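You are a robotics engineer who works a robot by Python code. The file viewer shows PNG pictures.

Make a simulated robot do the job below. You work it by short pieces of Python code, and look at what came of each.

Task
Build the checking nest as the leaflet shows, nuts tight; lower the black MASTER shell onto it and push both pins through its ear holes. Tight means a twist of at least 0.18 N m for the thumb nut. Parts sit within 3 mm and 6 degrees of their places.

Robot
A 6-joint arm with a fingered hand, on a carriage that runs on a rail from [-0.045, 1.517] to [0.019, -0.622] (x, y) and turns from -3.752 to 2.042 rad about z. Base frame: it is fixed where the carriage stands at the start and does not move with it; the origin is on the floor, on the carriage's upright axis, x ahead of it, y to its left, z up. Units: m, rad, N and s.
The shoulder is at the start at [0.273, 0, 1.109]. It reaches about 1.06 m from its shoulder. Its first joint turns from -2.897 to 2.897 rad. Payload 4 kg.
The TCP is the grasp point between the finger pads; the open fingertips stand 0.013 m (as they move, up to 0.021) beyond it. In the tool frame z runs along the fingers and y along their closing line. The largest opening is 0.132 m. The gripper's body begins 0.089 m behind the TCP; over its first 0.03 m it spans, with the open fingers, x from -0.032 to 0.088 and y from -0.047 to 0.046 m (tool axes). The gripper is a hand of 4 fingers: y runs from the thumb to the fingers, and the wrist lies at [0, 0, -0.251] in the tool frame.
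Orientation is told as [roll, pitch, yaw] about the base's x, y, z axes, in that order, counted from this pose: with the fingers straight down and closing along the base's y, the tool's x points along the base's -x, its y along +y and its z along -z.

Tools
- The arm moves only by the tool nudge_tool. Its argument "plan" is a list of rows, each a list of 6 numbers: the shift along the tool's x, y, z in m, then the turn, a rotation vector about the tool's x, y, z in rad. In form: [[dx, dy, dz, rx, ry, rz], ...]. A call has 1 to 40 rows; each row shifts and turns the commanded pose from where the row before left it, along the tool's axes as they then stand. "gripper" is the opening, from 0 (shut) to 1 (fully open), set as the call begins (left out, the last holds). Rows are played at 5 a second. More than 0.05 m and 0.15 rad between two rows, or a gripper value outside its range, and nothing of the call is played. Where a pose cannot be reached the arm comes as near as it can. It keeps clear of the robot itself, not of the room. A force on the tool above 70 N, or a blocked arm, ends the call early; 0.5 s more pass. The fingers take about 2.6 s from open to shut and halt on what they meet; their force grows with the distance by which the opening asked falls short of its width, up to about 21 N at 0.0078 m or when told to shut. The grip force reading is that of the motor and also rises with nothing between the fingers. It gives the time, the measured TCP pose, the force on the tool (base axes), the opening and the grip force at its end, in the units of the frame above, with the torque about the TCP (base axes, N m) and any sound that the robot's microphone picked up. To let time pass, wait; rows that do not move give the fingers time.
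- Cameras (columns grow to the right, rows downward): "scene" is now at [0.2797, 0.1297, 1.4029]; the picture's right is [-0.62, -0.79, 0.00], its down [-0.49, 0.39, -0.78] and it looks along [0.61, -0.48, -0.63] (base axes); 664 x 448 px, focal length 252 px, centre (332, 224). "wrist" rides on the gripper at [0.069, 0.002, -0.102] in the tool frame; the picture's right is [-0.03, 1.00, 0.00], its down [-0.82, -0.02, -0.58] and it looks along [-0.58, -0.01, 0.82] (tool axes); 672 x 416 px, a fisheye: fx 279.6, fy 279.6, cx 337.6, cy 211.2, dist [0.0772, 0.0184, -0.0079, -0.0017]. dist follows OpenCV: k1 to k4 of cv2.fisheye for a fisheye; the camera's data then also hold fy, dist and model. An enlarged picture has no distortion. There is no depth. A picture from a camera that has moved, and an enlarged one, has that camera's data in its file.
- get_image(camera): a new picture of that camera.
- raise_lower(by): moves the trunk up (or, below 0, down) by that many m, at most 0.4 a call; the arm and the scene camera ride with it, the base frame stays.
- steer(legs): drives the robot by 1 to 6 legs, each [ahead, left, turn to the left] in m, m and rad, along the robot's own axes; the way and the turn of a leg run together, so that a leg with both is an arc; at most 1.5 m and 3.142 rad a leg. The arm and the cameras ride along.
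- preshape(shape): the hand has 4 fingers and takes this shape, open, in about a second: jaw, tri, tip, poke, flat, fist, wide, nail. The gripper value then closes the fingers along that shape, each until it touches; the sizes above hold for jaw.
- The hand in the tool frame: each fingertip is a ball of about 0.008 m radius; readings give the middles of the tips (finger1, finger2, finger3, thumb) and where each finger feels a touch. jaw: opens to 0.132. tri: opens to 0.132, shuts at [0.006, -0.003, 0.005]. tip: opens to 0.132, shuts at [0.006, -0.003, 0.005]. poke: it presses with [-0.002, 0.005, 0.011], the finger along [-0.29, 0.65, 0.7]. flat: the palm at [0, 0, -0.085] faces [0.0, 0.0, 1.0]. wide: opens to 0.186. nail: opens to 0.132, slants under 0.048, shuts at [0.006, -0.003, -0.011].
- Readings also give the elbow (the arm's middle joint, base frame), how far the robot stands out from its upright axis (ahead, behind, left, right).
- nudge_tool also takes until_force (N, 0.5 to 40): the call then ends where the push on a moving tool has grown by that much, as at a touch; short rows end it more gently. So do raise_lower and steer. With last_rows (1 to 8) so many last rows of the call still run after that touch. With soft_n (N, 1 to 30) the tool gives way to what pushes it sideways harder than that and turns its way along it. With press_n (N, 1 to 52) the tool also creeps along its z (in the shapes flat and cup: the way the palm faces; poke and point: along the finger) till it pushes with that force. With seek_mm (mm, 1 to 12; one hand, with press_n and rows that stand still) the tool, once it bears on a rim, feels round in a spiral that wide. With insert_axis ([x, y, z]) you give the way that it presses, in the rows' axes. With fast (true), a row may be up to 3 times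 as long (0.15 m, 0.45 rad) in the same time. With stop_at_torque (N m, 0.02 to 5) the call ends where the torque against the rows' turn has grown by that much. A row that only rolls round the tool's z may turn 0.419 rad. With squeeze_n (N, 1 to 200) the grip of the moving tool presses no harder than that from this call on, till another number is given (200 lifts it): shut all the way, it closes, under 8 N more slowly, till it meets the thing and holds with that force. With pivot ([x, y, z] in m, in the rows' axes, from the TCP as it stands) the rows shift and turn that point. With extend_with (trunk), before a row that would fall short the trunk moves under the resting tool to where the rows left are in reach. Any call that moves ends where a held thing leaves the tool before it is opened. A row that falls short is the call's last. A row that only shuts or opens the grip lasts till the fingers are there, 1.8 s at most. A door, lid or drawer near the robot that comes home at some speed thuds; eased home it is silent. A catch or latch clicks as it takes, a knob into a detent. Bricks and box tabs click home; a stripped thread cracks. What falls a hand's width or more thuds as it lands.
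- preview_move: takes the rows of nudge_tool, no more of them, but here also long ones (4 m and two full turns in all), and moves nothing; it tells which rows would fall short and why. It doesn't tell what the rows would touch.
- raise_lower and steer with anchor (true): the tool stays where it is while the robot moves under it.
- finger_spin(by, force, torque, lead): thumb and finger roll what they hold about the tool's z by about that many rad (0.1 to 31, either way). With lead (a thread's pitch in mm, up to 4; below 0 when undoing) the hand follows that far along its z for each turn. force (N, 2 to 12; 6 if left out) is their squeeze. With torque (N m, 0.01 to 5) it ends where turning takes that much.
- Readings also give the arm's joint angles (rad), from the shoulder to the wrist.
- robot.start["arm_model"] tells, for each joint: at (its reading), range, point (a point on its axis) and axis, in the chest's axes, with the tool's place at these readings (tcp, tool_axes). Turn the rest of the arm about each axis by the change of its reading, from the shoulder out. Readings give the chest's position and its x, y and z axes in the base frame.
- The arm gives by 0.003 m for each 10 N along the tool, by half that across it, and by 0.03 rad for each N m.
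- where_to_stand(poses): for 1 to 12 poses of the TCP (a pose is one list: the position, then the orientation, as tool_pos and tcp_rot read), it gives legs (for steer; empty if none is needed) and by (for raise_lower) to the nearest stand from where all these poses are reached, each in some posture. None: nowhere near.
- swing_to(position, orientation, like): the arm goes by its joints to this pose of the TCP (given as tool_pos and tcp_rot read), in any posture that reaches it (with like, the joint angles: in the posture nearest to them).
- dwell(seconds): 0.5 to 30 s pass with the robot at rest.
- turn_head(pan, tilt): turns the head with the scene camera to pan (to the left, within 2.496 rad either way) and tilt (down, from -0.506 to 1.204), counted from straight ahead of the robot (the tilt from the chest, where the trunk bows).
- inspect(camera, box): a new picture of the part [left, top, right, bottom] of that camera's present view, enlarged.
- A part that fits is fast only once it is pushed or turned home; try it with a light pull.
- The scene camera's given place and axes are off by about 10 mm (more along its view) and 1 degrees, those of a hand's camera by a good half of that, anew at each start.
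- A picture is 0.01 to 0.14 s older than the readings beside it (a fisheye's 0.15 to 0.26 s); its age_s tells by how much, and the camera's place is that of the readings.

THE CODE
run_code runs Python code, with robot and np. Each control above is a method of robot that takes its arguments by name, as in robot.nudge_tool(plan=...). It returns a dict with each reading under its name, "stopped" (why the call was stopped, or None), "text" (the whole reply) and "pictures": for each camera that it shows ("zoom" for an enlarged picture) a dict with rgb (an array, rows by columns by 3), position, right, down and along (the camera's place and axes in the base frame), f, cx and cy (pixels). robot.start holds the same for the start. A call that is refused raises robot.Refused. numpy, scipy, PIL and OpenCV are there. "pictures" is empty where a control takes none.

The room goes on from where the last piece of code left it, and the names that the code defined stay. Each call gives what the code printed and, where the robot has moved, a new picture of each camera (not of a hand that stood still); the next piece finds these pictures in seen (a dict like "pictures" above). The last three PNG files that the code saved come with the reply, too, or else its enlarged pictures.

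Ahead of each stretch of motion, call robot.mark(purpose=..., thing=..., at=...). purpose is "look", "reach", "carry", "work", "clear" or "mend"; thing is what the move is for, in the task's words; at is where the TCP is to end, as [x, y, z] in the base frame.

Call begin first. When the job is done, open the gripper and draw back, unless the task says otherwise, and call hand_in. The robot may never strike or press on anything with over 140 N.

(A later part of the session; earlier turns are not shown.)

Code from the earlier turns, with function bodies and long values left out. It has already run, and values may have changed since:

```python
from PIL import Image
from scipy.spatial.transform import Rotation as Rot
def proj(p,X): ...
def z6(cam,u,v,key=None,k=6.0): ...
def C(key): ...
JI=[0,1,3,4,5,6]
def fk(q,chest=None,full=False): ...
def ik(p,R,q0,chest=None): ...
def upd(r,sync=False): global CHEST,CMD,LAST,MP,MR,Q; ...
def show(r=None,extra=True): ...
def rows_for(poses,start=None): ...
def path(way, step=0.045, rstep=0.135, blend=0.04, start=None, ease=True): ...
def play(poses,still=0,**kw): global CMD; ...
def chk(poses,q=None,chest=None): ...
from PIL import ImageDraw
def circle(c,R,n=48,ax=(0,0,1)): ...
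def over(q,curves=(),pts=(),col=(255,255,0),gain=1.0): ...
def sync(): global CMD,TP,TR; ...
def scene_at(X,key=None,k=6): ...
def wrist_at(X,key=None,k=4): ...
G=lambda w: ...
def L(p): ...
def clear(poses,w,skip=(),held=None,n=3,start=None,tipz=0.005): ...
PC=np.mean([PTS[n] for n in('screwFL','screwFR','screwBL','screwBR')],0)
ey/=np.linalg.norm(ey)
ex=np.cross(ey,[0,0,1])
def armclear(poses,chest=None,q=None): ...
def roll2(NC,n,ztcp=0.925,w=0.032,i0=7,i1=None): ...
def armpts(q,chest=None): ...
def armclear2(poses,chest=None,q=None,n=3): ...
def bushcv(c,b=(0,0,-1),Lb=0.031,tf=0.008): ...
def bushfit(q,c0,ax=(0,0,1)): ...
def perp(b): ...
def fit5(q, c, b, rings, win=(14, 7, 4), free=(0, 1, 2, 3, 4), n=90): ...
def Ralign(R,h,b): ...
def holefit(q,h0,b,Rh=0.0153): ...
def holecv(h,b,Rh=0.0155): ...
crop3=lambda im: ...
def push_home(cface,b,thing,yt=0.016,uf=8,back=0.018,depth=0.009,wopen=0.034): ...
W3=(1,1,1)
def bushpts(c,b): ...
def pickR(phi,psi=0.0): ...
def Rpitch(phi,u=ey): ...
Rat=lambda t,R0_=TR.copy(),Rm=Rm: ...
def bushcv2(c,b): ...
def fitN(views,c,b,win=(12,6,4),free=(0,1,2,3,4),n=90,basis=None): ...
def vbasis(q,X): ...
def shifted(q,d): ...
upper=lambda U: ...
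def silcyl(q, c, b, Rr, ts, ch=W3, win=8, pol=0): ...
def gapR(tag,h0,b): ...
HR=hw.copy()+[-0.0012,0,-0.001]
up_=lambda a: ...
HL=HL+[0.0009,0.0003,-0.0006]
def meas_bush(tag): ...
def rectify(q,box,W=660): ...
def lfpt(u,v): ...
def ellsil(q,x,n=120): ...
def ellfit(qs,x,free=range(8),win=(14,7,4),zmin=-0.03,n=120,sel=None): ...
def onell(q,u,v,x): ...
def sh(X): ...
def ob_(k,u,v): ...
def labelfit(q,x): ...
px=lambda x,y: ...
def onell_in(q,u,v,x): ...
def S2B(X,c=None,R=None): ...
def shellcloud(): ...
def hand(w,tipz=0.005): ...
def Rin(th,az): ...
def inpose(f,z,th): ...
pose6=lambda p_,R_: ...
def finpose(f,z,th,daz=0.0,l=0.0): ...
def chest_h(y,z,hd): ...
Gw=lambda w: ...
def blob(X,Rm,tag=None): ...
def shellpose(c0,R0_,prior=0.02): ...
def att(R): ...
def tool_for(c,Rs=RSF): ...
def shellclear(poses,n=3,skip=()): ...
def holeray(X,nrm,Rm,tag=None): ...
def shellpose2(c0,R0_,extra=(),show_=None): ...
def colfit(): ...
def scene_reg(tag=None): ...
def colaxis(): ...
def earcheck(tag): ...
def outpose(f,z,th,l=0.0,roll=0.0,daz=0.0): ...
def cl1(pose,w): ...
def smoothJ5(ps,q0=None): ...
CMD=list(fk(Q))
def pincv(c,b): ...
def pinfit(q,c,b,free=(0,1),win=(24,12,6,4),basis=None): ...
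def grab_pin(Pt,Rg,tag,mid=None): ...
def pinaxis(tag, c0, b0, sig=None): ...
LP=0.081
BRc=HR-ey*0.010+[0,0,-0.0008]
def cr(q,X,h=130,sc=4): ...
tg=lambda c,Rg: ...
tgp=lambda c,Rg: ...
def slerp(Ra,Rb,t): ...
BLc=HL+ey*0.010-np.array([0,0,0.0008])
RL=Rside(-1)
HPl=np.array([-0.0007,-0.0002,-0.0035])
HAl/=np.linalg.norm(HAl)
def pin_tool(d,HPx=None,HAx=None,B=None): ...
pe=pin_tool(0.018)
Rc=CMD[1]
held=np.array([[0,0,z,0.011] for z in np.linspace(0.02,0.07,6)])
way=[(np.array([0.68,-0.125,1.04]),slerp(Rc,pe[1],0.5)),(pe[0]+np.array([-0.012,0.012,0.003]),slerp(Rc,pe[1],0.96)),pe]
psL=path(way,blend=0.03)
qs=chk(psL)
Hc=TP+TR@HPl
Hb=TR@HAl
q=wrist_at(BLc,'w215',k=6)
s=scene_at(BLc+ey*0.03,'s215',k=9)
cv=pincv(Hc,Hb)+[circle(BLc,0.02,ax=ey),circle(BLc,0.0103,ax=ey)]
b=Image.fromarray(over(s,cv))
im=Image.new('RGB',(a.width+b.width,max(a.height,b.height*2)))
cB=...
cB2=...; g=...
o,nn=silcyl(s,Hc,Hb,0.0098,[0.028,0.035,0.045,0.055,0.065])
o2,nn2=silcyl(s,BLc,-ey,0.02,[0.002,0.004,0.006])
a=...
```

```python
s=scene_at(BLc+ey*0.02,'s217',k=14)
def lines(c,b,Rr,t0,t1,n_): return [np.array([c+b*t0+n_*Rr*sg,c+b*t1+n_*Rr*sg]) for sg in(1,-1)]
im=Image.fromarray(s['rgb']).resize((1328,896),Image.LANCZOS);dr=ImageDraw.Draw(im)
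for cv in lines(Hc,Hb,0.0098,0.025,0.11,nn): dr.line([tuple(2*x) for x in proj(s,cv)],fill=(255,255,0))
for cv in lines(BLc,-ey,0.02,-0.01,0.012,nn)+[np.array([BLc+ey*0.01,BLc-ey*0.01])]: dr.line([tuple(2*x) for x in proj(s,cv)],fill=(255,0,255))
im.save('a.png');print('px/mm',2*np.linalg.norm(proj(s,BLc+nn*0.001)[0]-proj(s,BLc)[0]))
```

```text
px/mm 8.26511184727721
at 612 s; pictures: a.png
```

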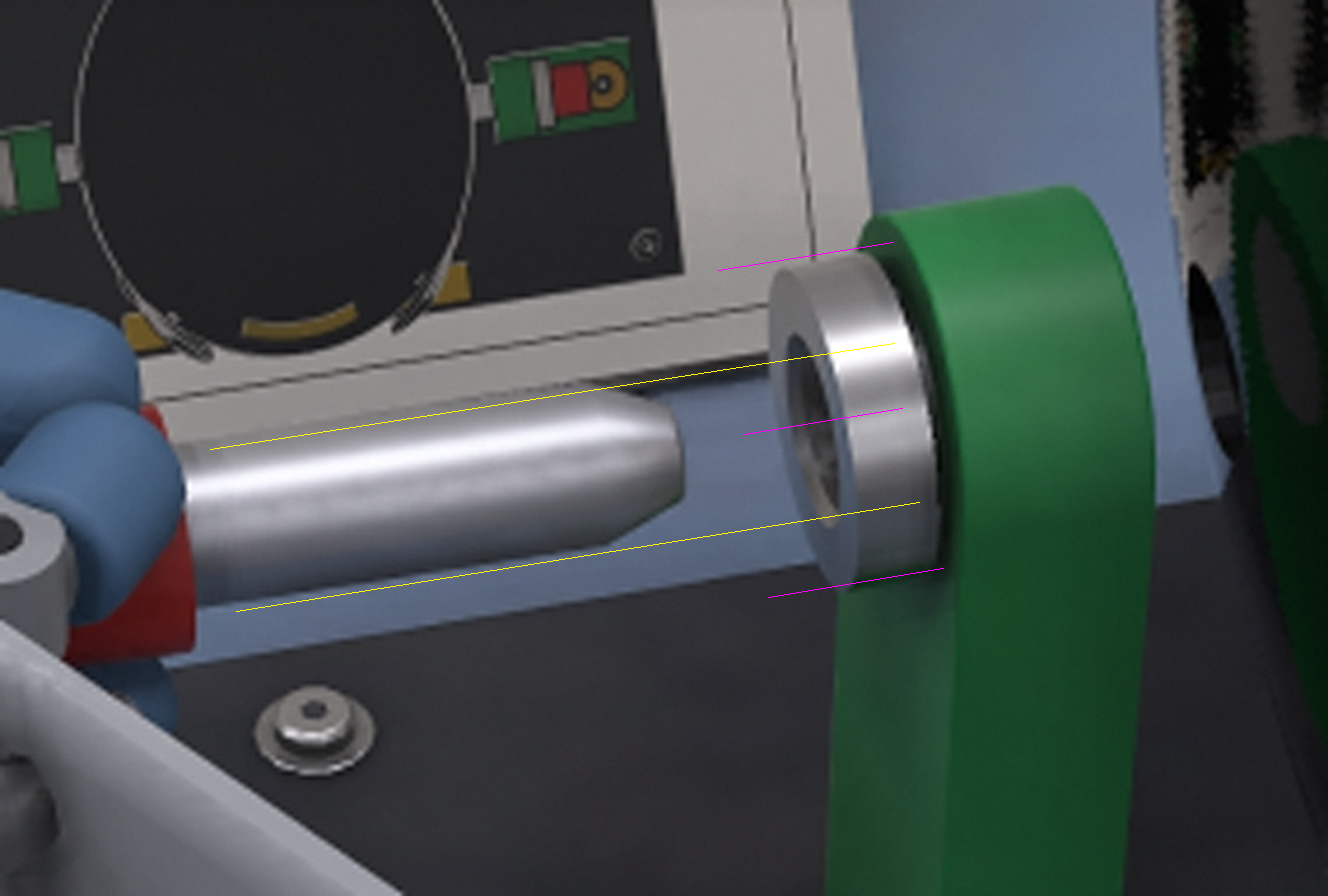

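```python
sync();pA=CMD[0].copy();RA=CMD[1].copy();off=-0.0014*ex+np.array([0,0,0.0016]);tot=0.0184+0.060
robot.mark(purpose='work',thing='pin',at=L(pA+off-ey*tot))
ds=[0.004,0.009]+list(np.linspace(0.014,tot-0.002,14))+[tot-0.0005,tot+0.001,tot+0.0025,tot+0.004,tot+0.0055]
ps=[(pA+off*min(1,d/0.009)-ey*d,RA) for d in ds]
play(ps,until_force=5.5);show();sync();print('moved',-(TP-pA)@ey,'of',tot, 'lateral',(TP-pA)@ex,(TP-pA)[2])
q=wrist_at(BLc,'w218',k=4);s=scene_at(BLc,'s218',k=10)
a=Image.fromarray(q['rgb']);b=Image.fromarray(s['rgb'])
im=Image.new('RGB',(a.width+b.width,max(a.height,b.height)));im.paste(a,(0,0));im.paste(b,(a.width,0));im.save('a.png')
```

```text
t 617.2 pos [0.777, -0.2534, 1.0234] rot [0.029, 1.543, 1.608] F [0.0, 1.9, 0.4] T [-0.01, -0.01, 0.03] w 0.0004 ff 17.1 stop: stopped in row 21: the force on the tool changed by as much as was asked; the commanded pose now lies on the row's line, as far along as the tool got
    fingertips: [[0.0172, 0.0071, 0.0038], [-0.0187, 0.0035, 0.0029], [-0.0182, -0.0059, 0.0038], [0.0203, -0.0027, 0.0031]]
    touch: [-, -, [-0.016, -0.0034, 0.0039], -]
    joint angles: [-0.393, 1.477, 0.0, 0.979, -1.257, 1.784, -2.218]
    joints allow a turn about the tool's z of: [5.236, -0.698]
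    stopped in row 21: the force on the tool changed by as much as was asked; the commanded pose now lies on the row's line, as far along as the tool got
moved 0.08095190069580181 of 0.0784 lateral -0.0026050740479112685 0.0024930141066685785
at 617 s; pictures: scene, wrist, a.png
```

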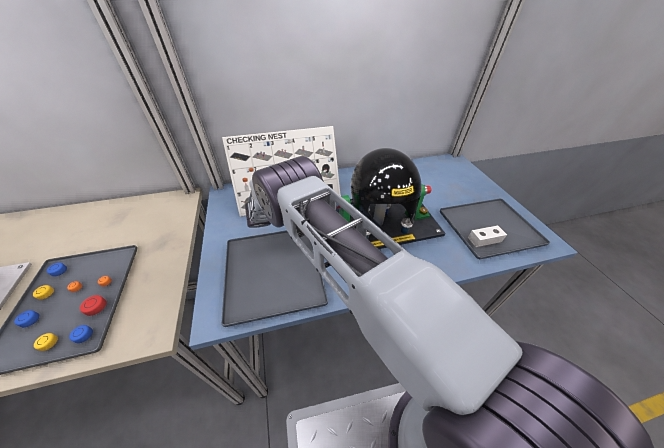

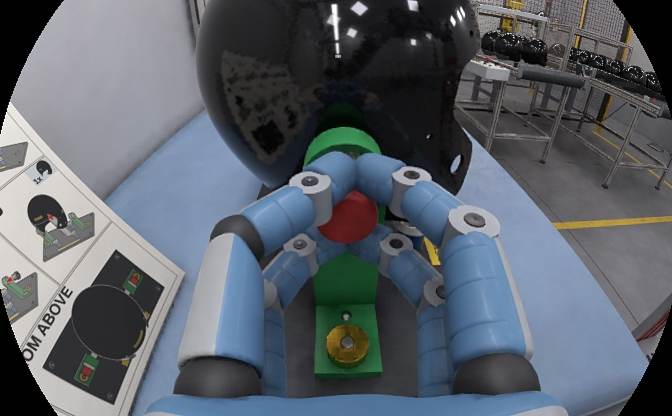

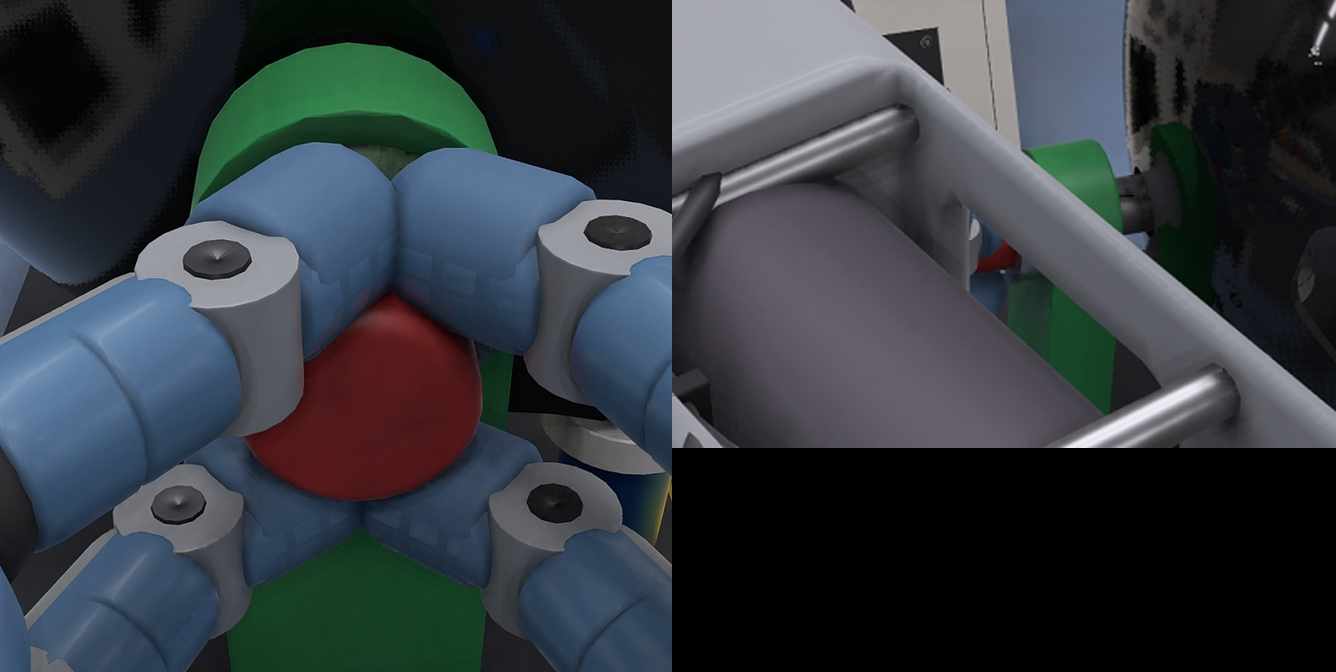

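```python
TPin=TP.copy()
robot.mark(purpose='clear',thing='pin',at=L(CMD[0]+ey*0.03))
play([],still=5,gripper=G(0.045));sync();show();print(TP-TPin)
q=wrist_at(BLc,'w219',k=4);s=scene_at(BLc,'s219',k=10)
a=Image.fromarray(q['rgb']);b=Image.fromarray(C('w200')['rgb'])
im=Image.new('RGB',(a.width+b.width,max(a.height,b.height)));im.paste(a,(0,0));im.paste(b,(a.width,0));im.save('a.png')
```

```text
t 619.5 pos [0.7773, -0.2519, 1.0221] rot [0.023, 1.544, 1.604] F [-1.1, -0.1, 0.1] T [0.02, -0.01, 0.03] w 0.0444 ff 0.0 stop: None
    mean force: [-0.27, 0.5, 0.04]
    fingertips: [[0.0179, 0.031, 0.0047], [-0.018, 0.0309, 0.005], [-0.0177, -0.0313, 0.0044], [0.0183, -0.0309, 0.0049]]
    joint angles: [-0.393, 1.477, 0.0, 0.976, -1.257, 1.785, -2.22]
    joints allow a turn about the tool's z of: [5.236, -0.698]
[-0.      0.0002 -0.0006]
at 620 s; pictures: scene, wrist, a.png
```

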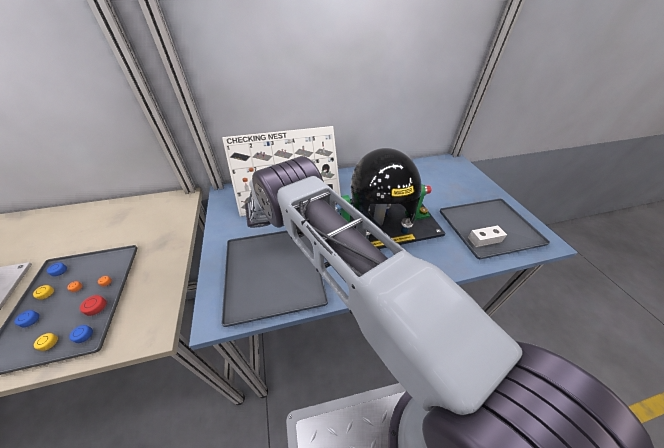

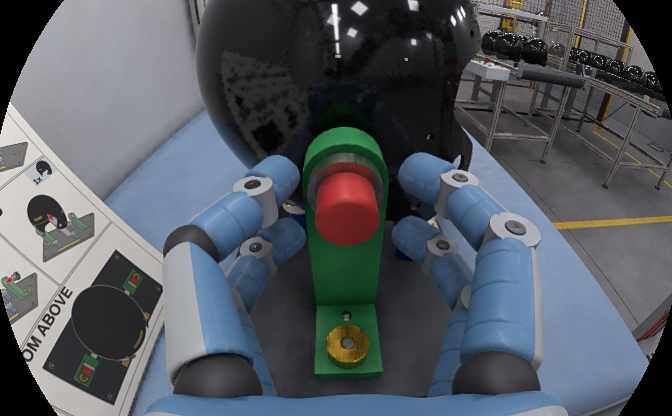

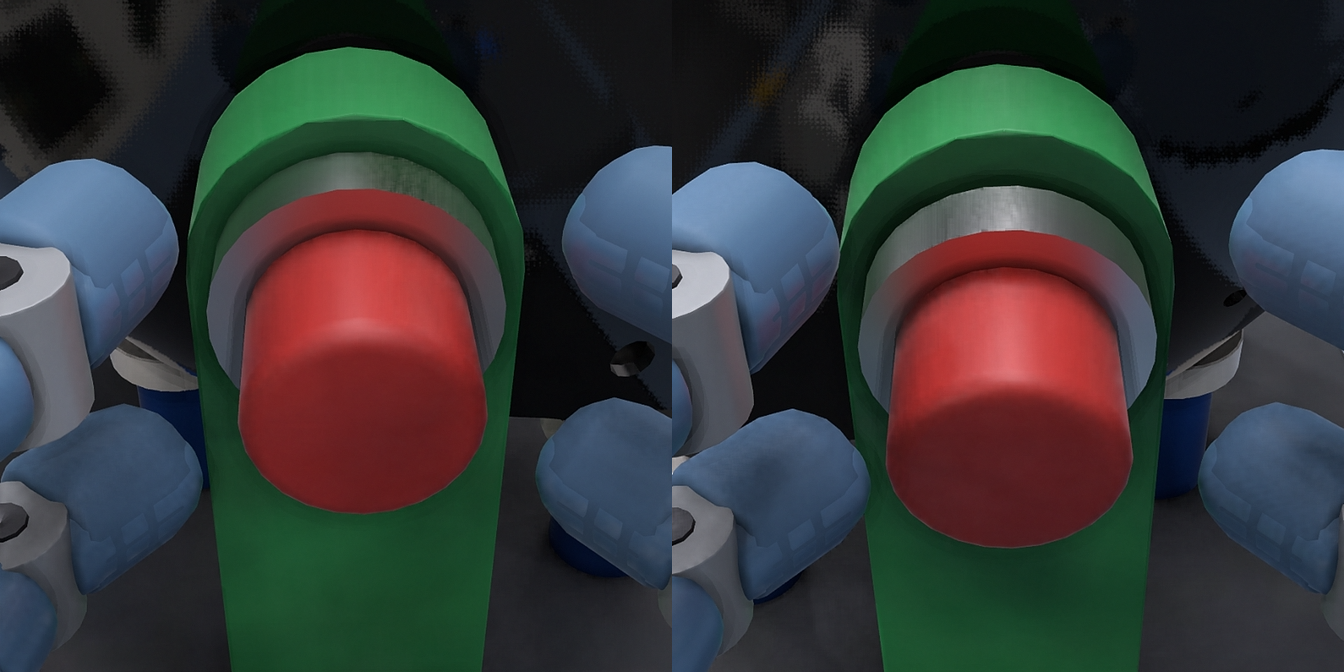

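```python
cam_=np.array(robot.get_image(camera='scene')['pictures']['scene']['position'])
def los(p_,R_,T):
    q_,e_=ik(p_,R_,Q);pts=np.array(fk(q_,full=True)[2]);seg=[pts[1],pts[3],pts[5],p_]
    X=np.vstack([a_+(b_-a_)*np.linspace(0,1,30)[:,None] for a_,b_ in zip(seg[:-1],seg[1:])]);Ls=cam_+(T-cam_)*np.linspace(0,1,80)[:,None]
    return q_[JI].round(2).tolist(),round(e_,4),round(float(np.linalg.norm(X[:,None]-Ls[None],axis=2).min()),3)
for p_ in ([0.776,-0.173,1.022],[0.74,-0.13,1.04],[0.72,-0.10,1.05],[0.70,-0.08,1.06],[0.72,-0.08,1.04]): print(p_,los(np.array(p_),CMD[1],BLc))
endp=np.array([0.72,-0.09,1.045])
ps=path([(CMD[0]+ey*0.055,CMD[1]),(endp,CMD[1])],step=0.035,blend=0.02);chk(ps);print(clear(ps[3:],0.045,skip=('pin1',)),armclear2(ps))
pv=robot.preview_move(plan=rows_for(ps))['text'];print(pv)
if 'every row' in pv and los(endp,CMD[1],BLc)[2]>0.095:
    robot.mark(purpose='clear',thing='pin',at=L(endp));play(ps);sync();show()
    s=scene_at(PC.tolist()[:2]+[1.0] if len(PC)==2 else np.array([PC[0],PC[1],1.0]),'s220',k=4.5);Image.fromarray(s['rgb']).resize((1328,896),Image.LANCZOS).save('a.png')
```

```text
[0.776, -0.173, 1.022] ([-0.49, 1.57, 0.74, -1.21, 1.9, -2.33], 0.0, 0.086)
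[0.74, -0.13, 1.04] ([-0.56, 1.49, 0.87, -1.13, 1.93, -2.26], 0.0, 0.089)
[0.72, -0.1, 1.05] ([-0.61, 1.47, 0.89, -1.09, 1.96, -2.25], 0.0, 0.095)
[0.7, -0.08, 1.06] ([-0.65, 1.44, 0.94, -1.05, 1.98, -2.22], 0.0, 0.096)
[0.72, -0.08, 1.04] ([-0.63, 1.53, 0.78, -1.09, 2.0, -2.29], 0.0, 0.111)
n 7 worst 0.0 qmin [-0.6231  1.4859  0.8377 -1.2416  1.8022 -2.2734] qmax [-0.4046  1.5187  0.9536 -1.0928  1.9789 -2.2312]
[('trayL', 0.097), ('bush2', 0.098), ('nutL', 0.103)] [('table', 0.088), ('trayL', 0.09), ('plate', 0.153)]
every row is in reach
fingertips at the last pose, as now bent (base frame): [[0.69, -0.096, 1.063], [0.69, -0.095, 1.027], [0.752, -0.094, 1.026], [0.752, -0.096, 1.062]]
t 621.4 pos [0.7213, -0.0874, 1.0431] rot [0.024, 1.544, 1.606] F [1.4, 0.1, -0.7] T [0.03, 0.04, -0.02] w 0.0444 ff 0.0 stop: None
    fingertips: [[0.0179, 0.031, 0.0047], [-0.018, 0.0309, 0.005], [-0.0177, -0.0313, 0.0044], [0.0183, -0.0309, 0.0049]]
    joint angles: [-0.634, 1.515, 0.0, 0.81, -1.098, 1.986, -2.278]
    joints allow a turn about the tool's z of: [5.236, -0.698]
at 621 s; pictures: scene, wrist, a.png
```

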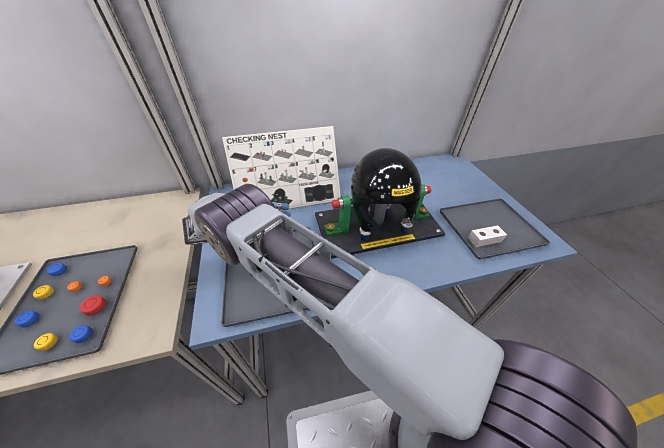

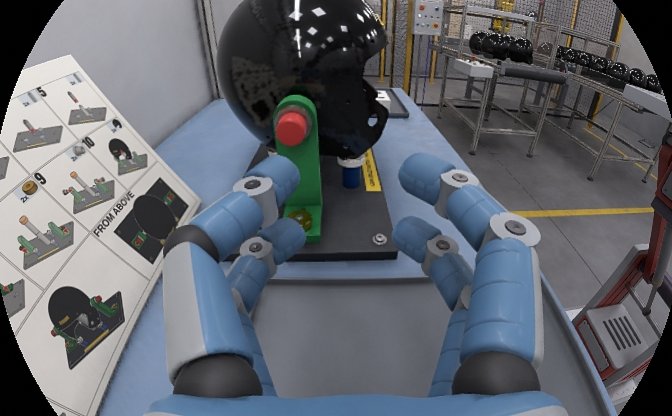

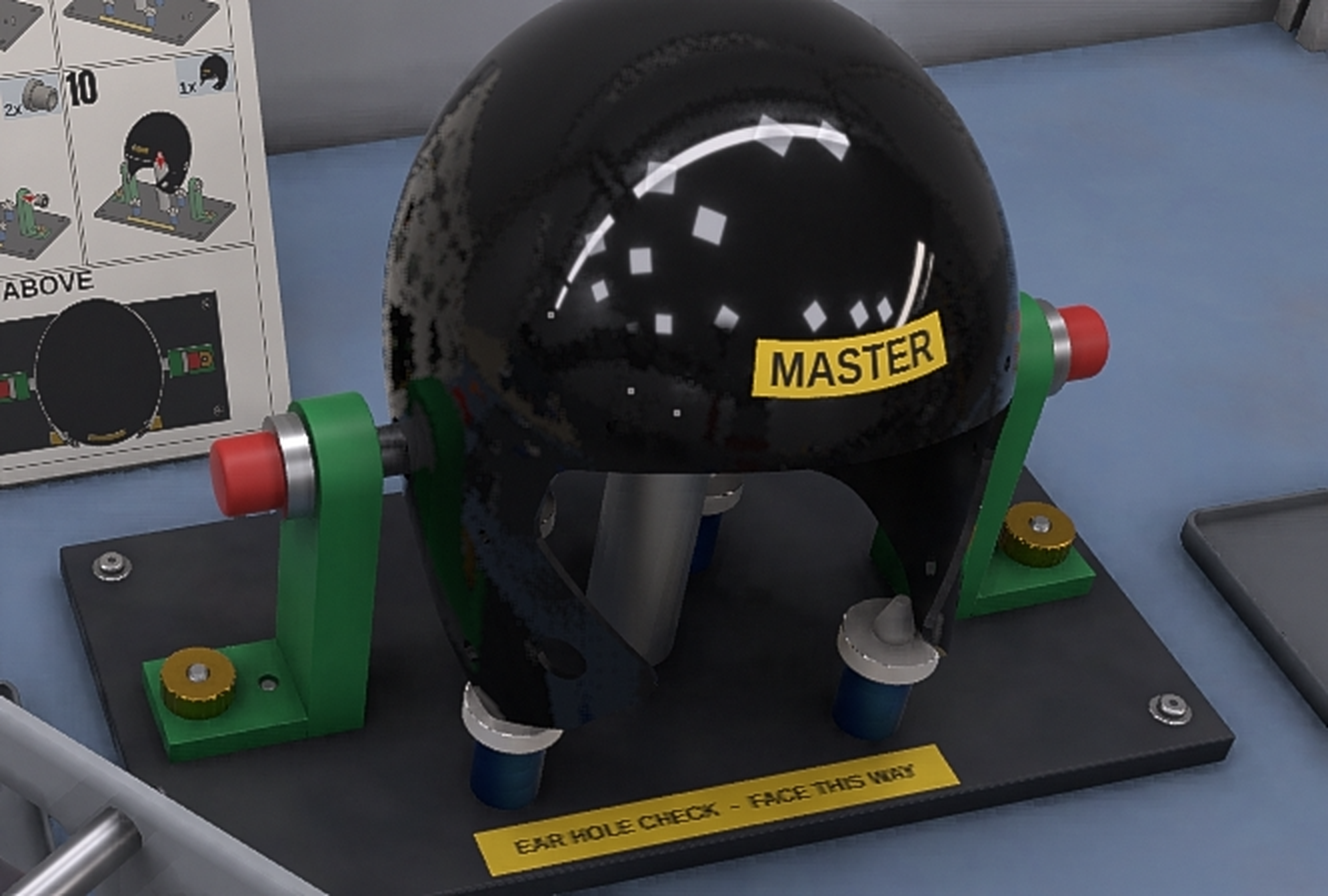

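```python
sl=scene_at(BLc,'s221l',k=12);sr=scene_at(BRc,'s221r',k=14)
w1=z6('wrist',85,325,None,3.5);w2=z6('wrist',330,150,None,3.5)
im=Image.new('RGB',(1344,448+672))
im.paste(Image.fromarray(sl['rgb']),(0,0));im.paste(Image.fromarray(sr['rgb']),(672,0));im.paste(Image.fromarray(w1['rgb']),(0,448));im.paste(Image.fromarray(w2['rgb']),(672,448));im.save('a.png')
```

```text
at 621 s; pictures: a.png
```

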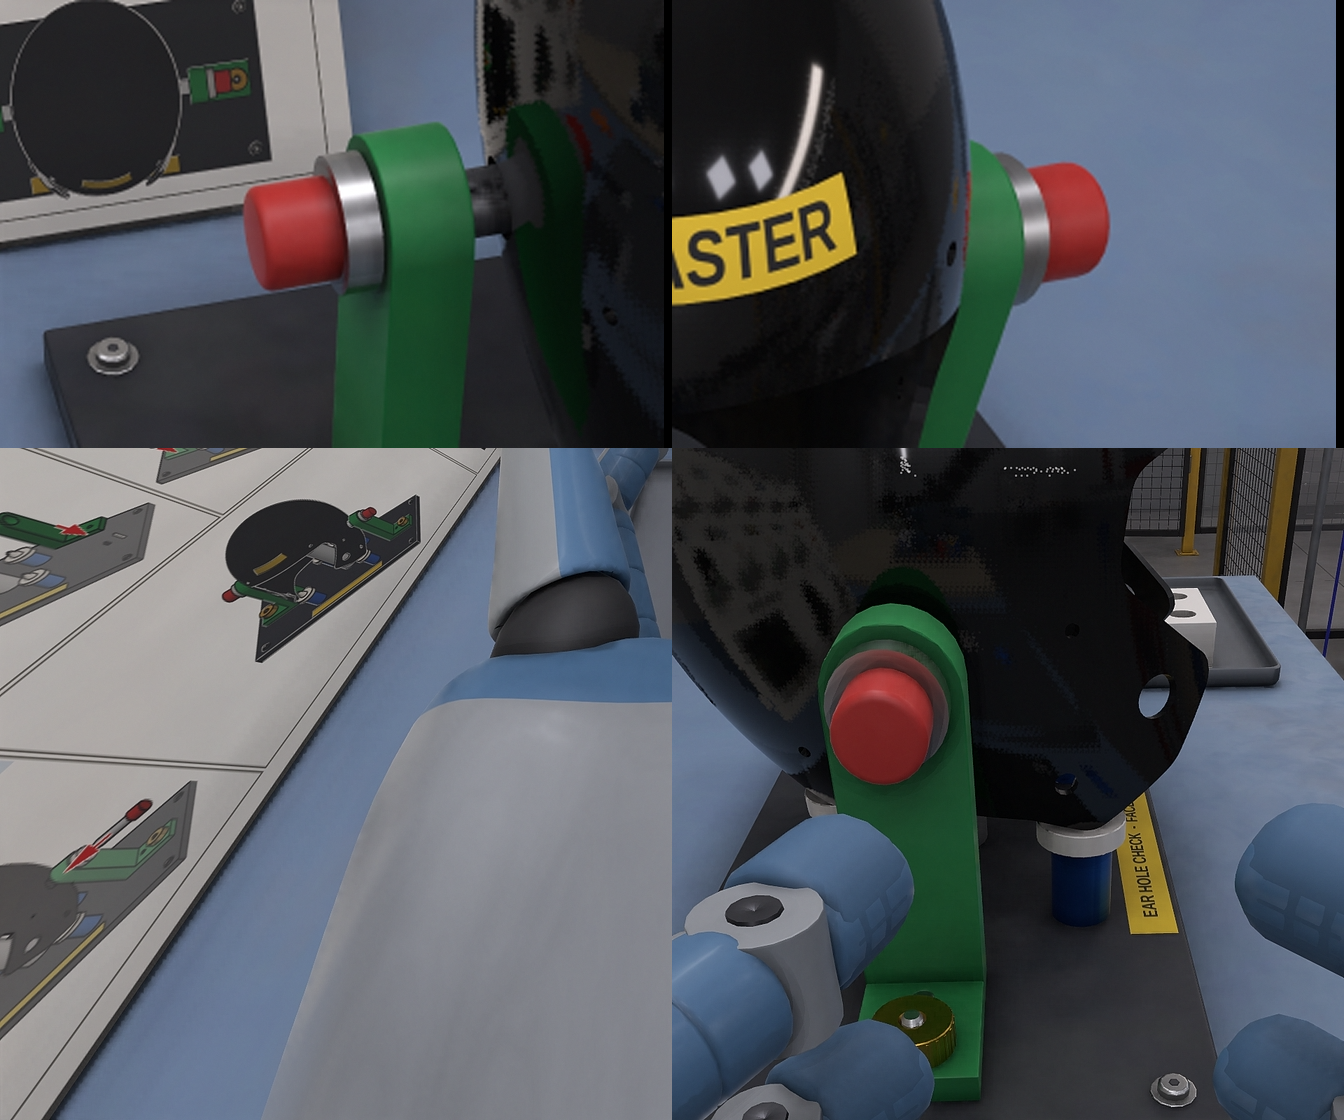

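```python
cv=[circle(HR,0.024,ax=ey),circle(BRc,0.02,ax=ey),circle(BRc-ey*0.0195,0.0147,ax=ey)]
im=Image.fromarray(sr['rgb']).resize((1328,896),Image.LANCZOS);dr=ImageDraw.Draw(im)
for c_ in cv: dr.line([tuple(2*x) for x in proj(sr,c_)],fill=(255,255,0))
im.save('a.png');print('px per mm along the pin',2*np.linalg.norm(proj(sr,BRc+ey*0.001)[0]-proj(sr,BRc)[0]))
```

```text
px per mm along the pin 7.046030704232707
at 621 s; pictures: a.png
```

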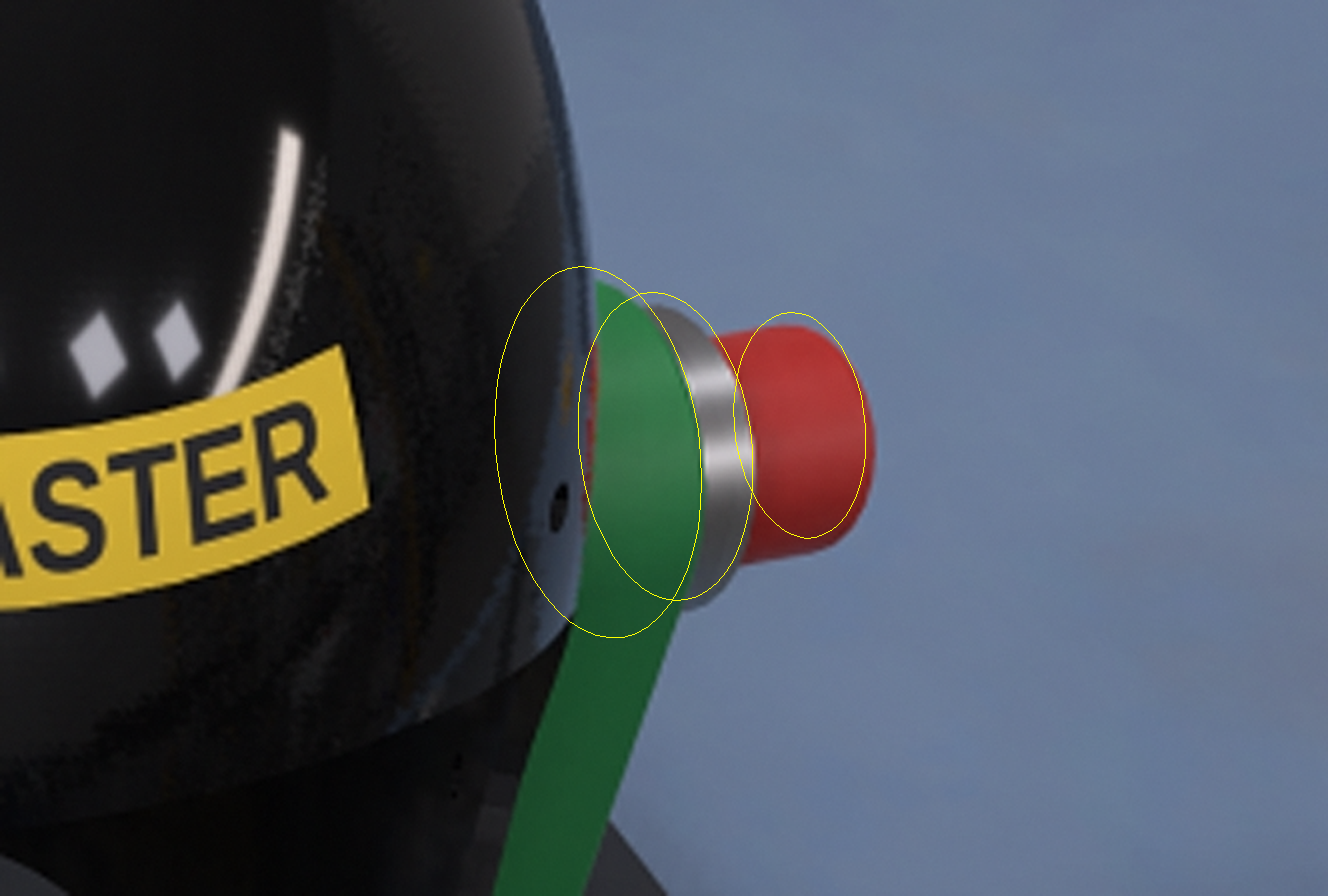

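Request:
hand_in()

```text
Handed in.
```

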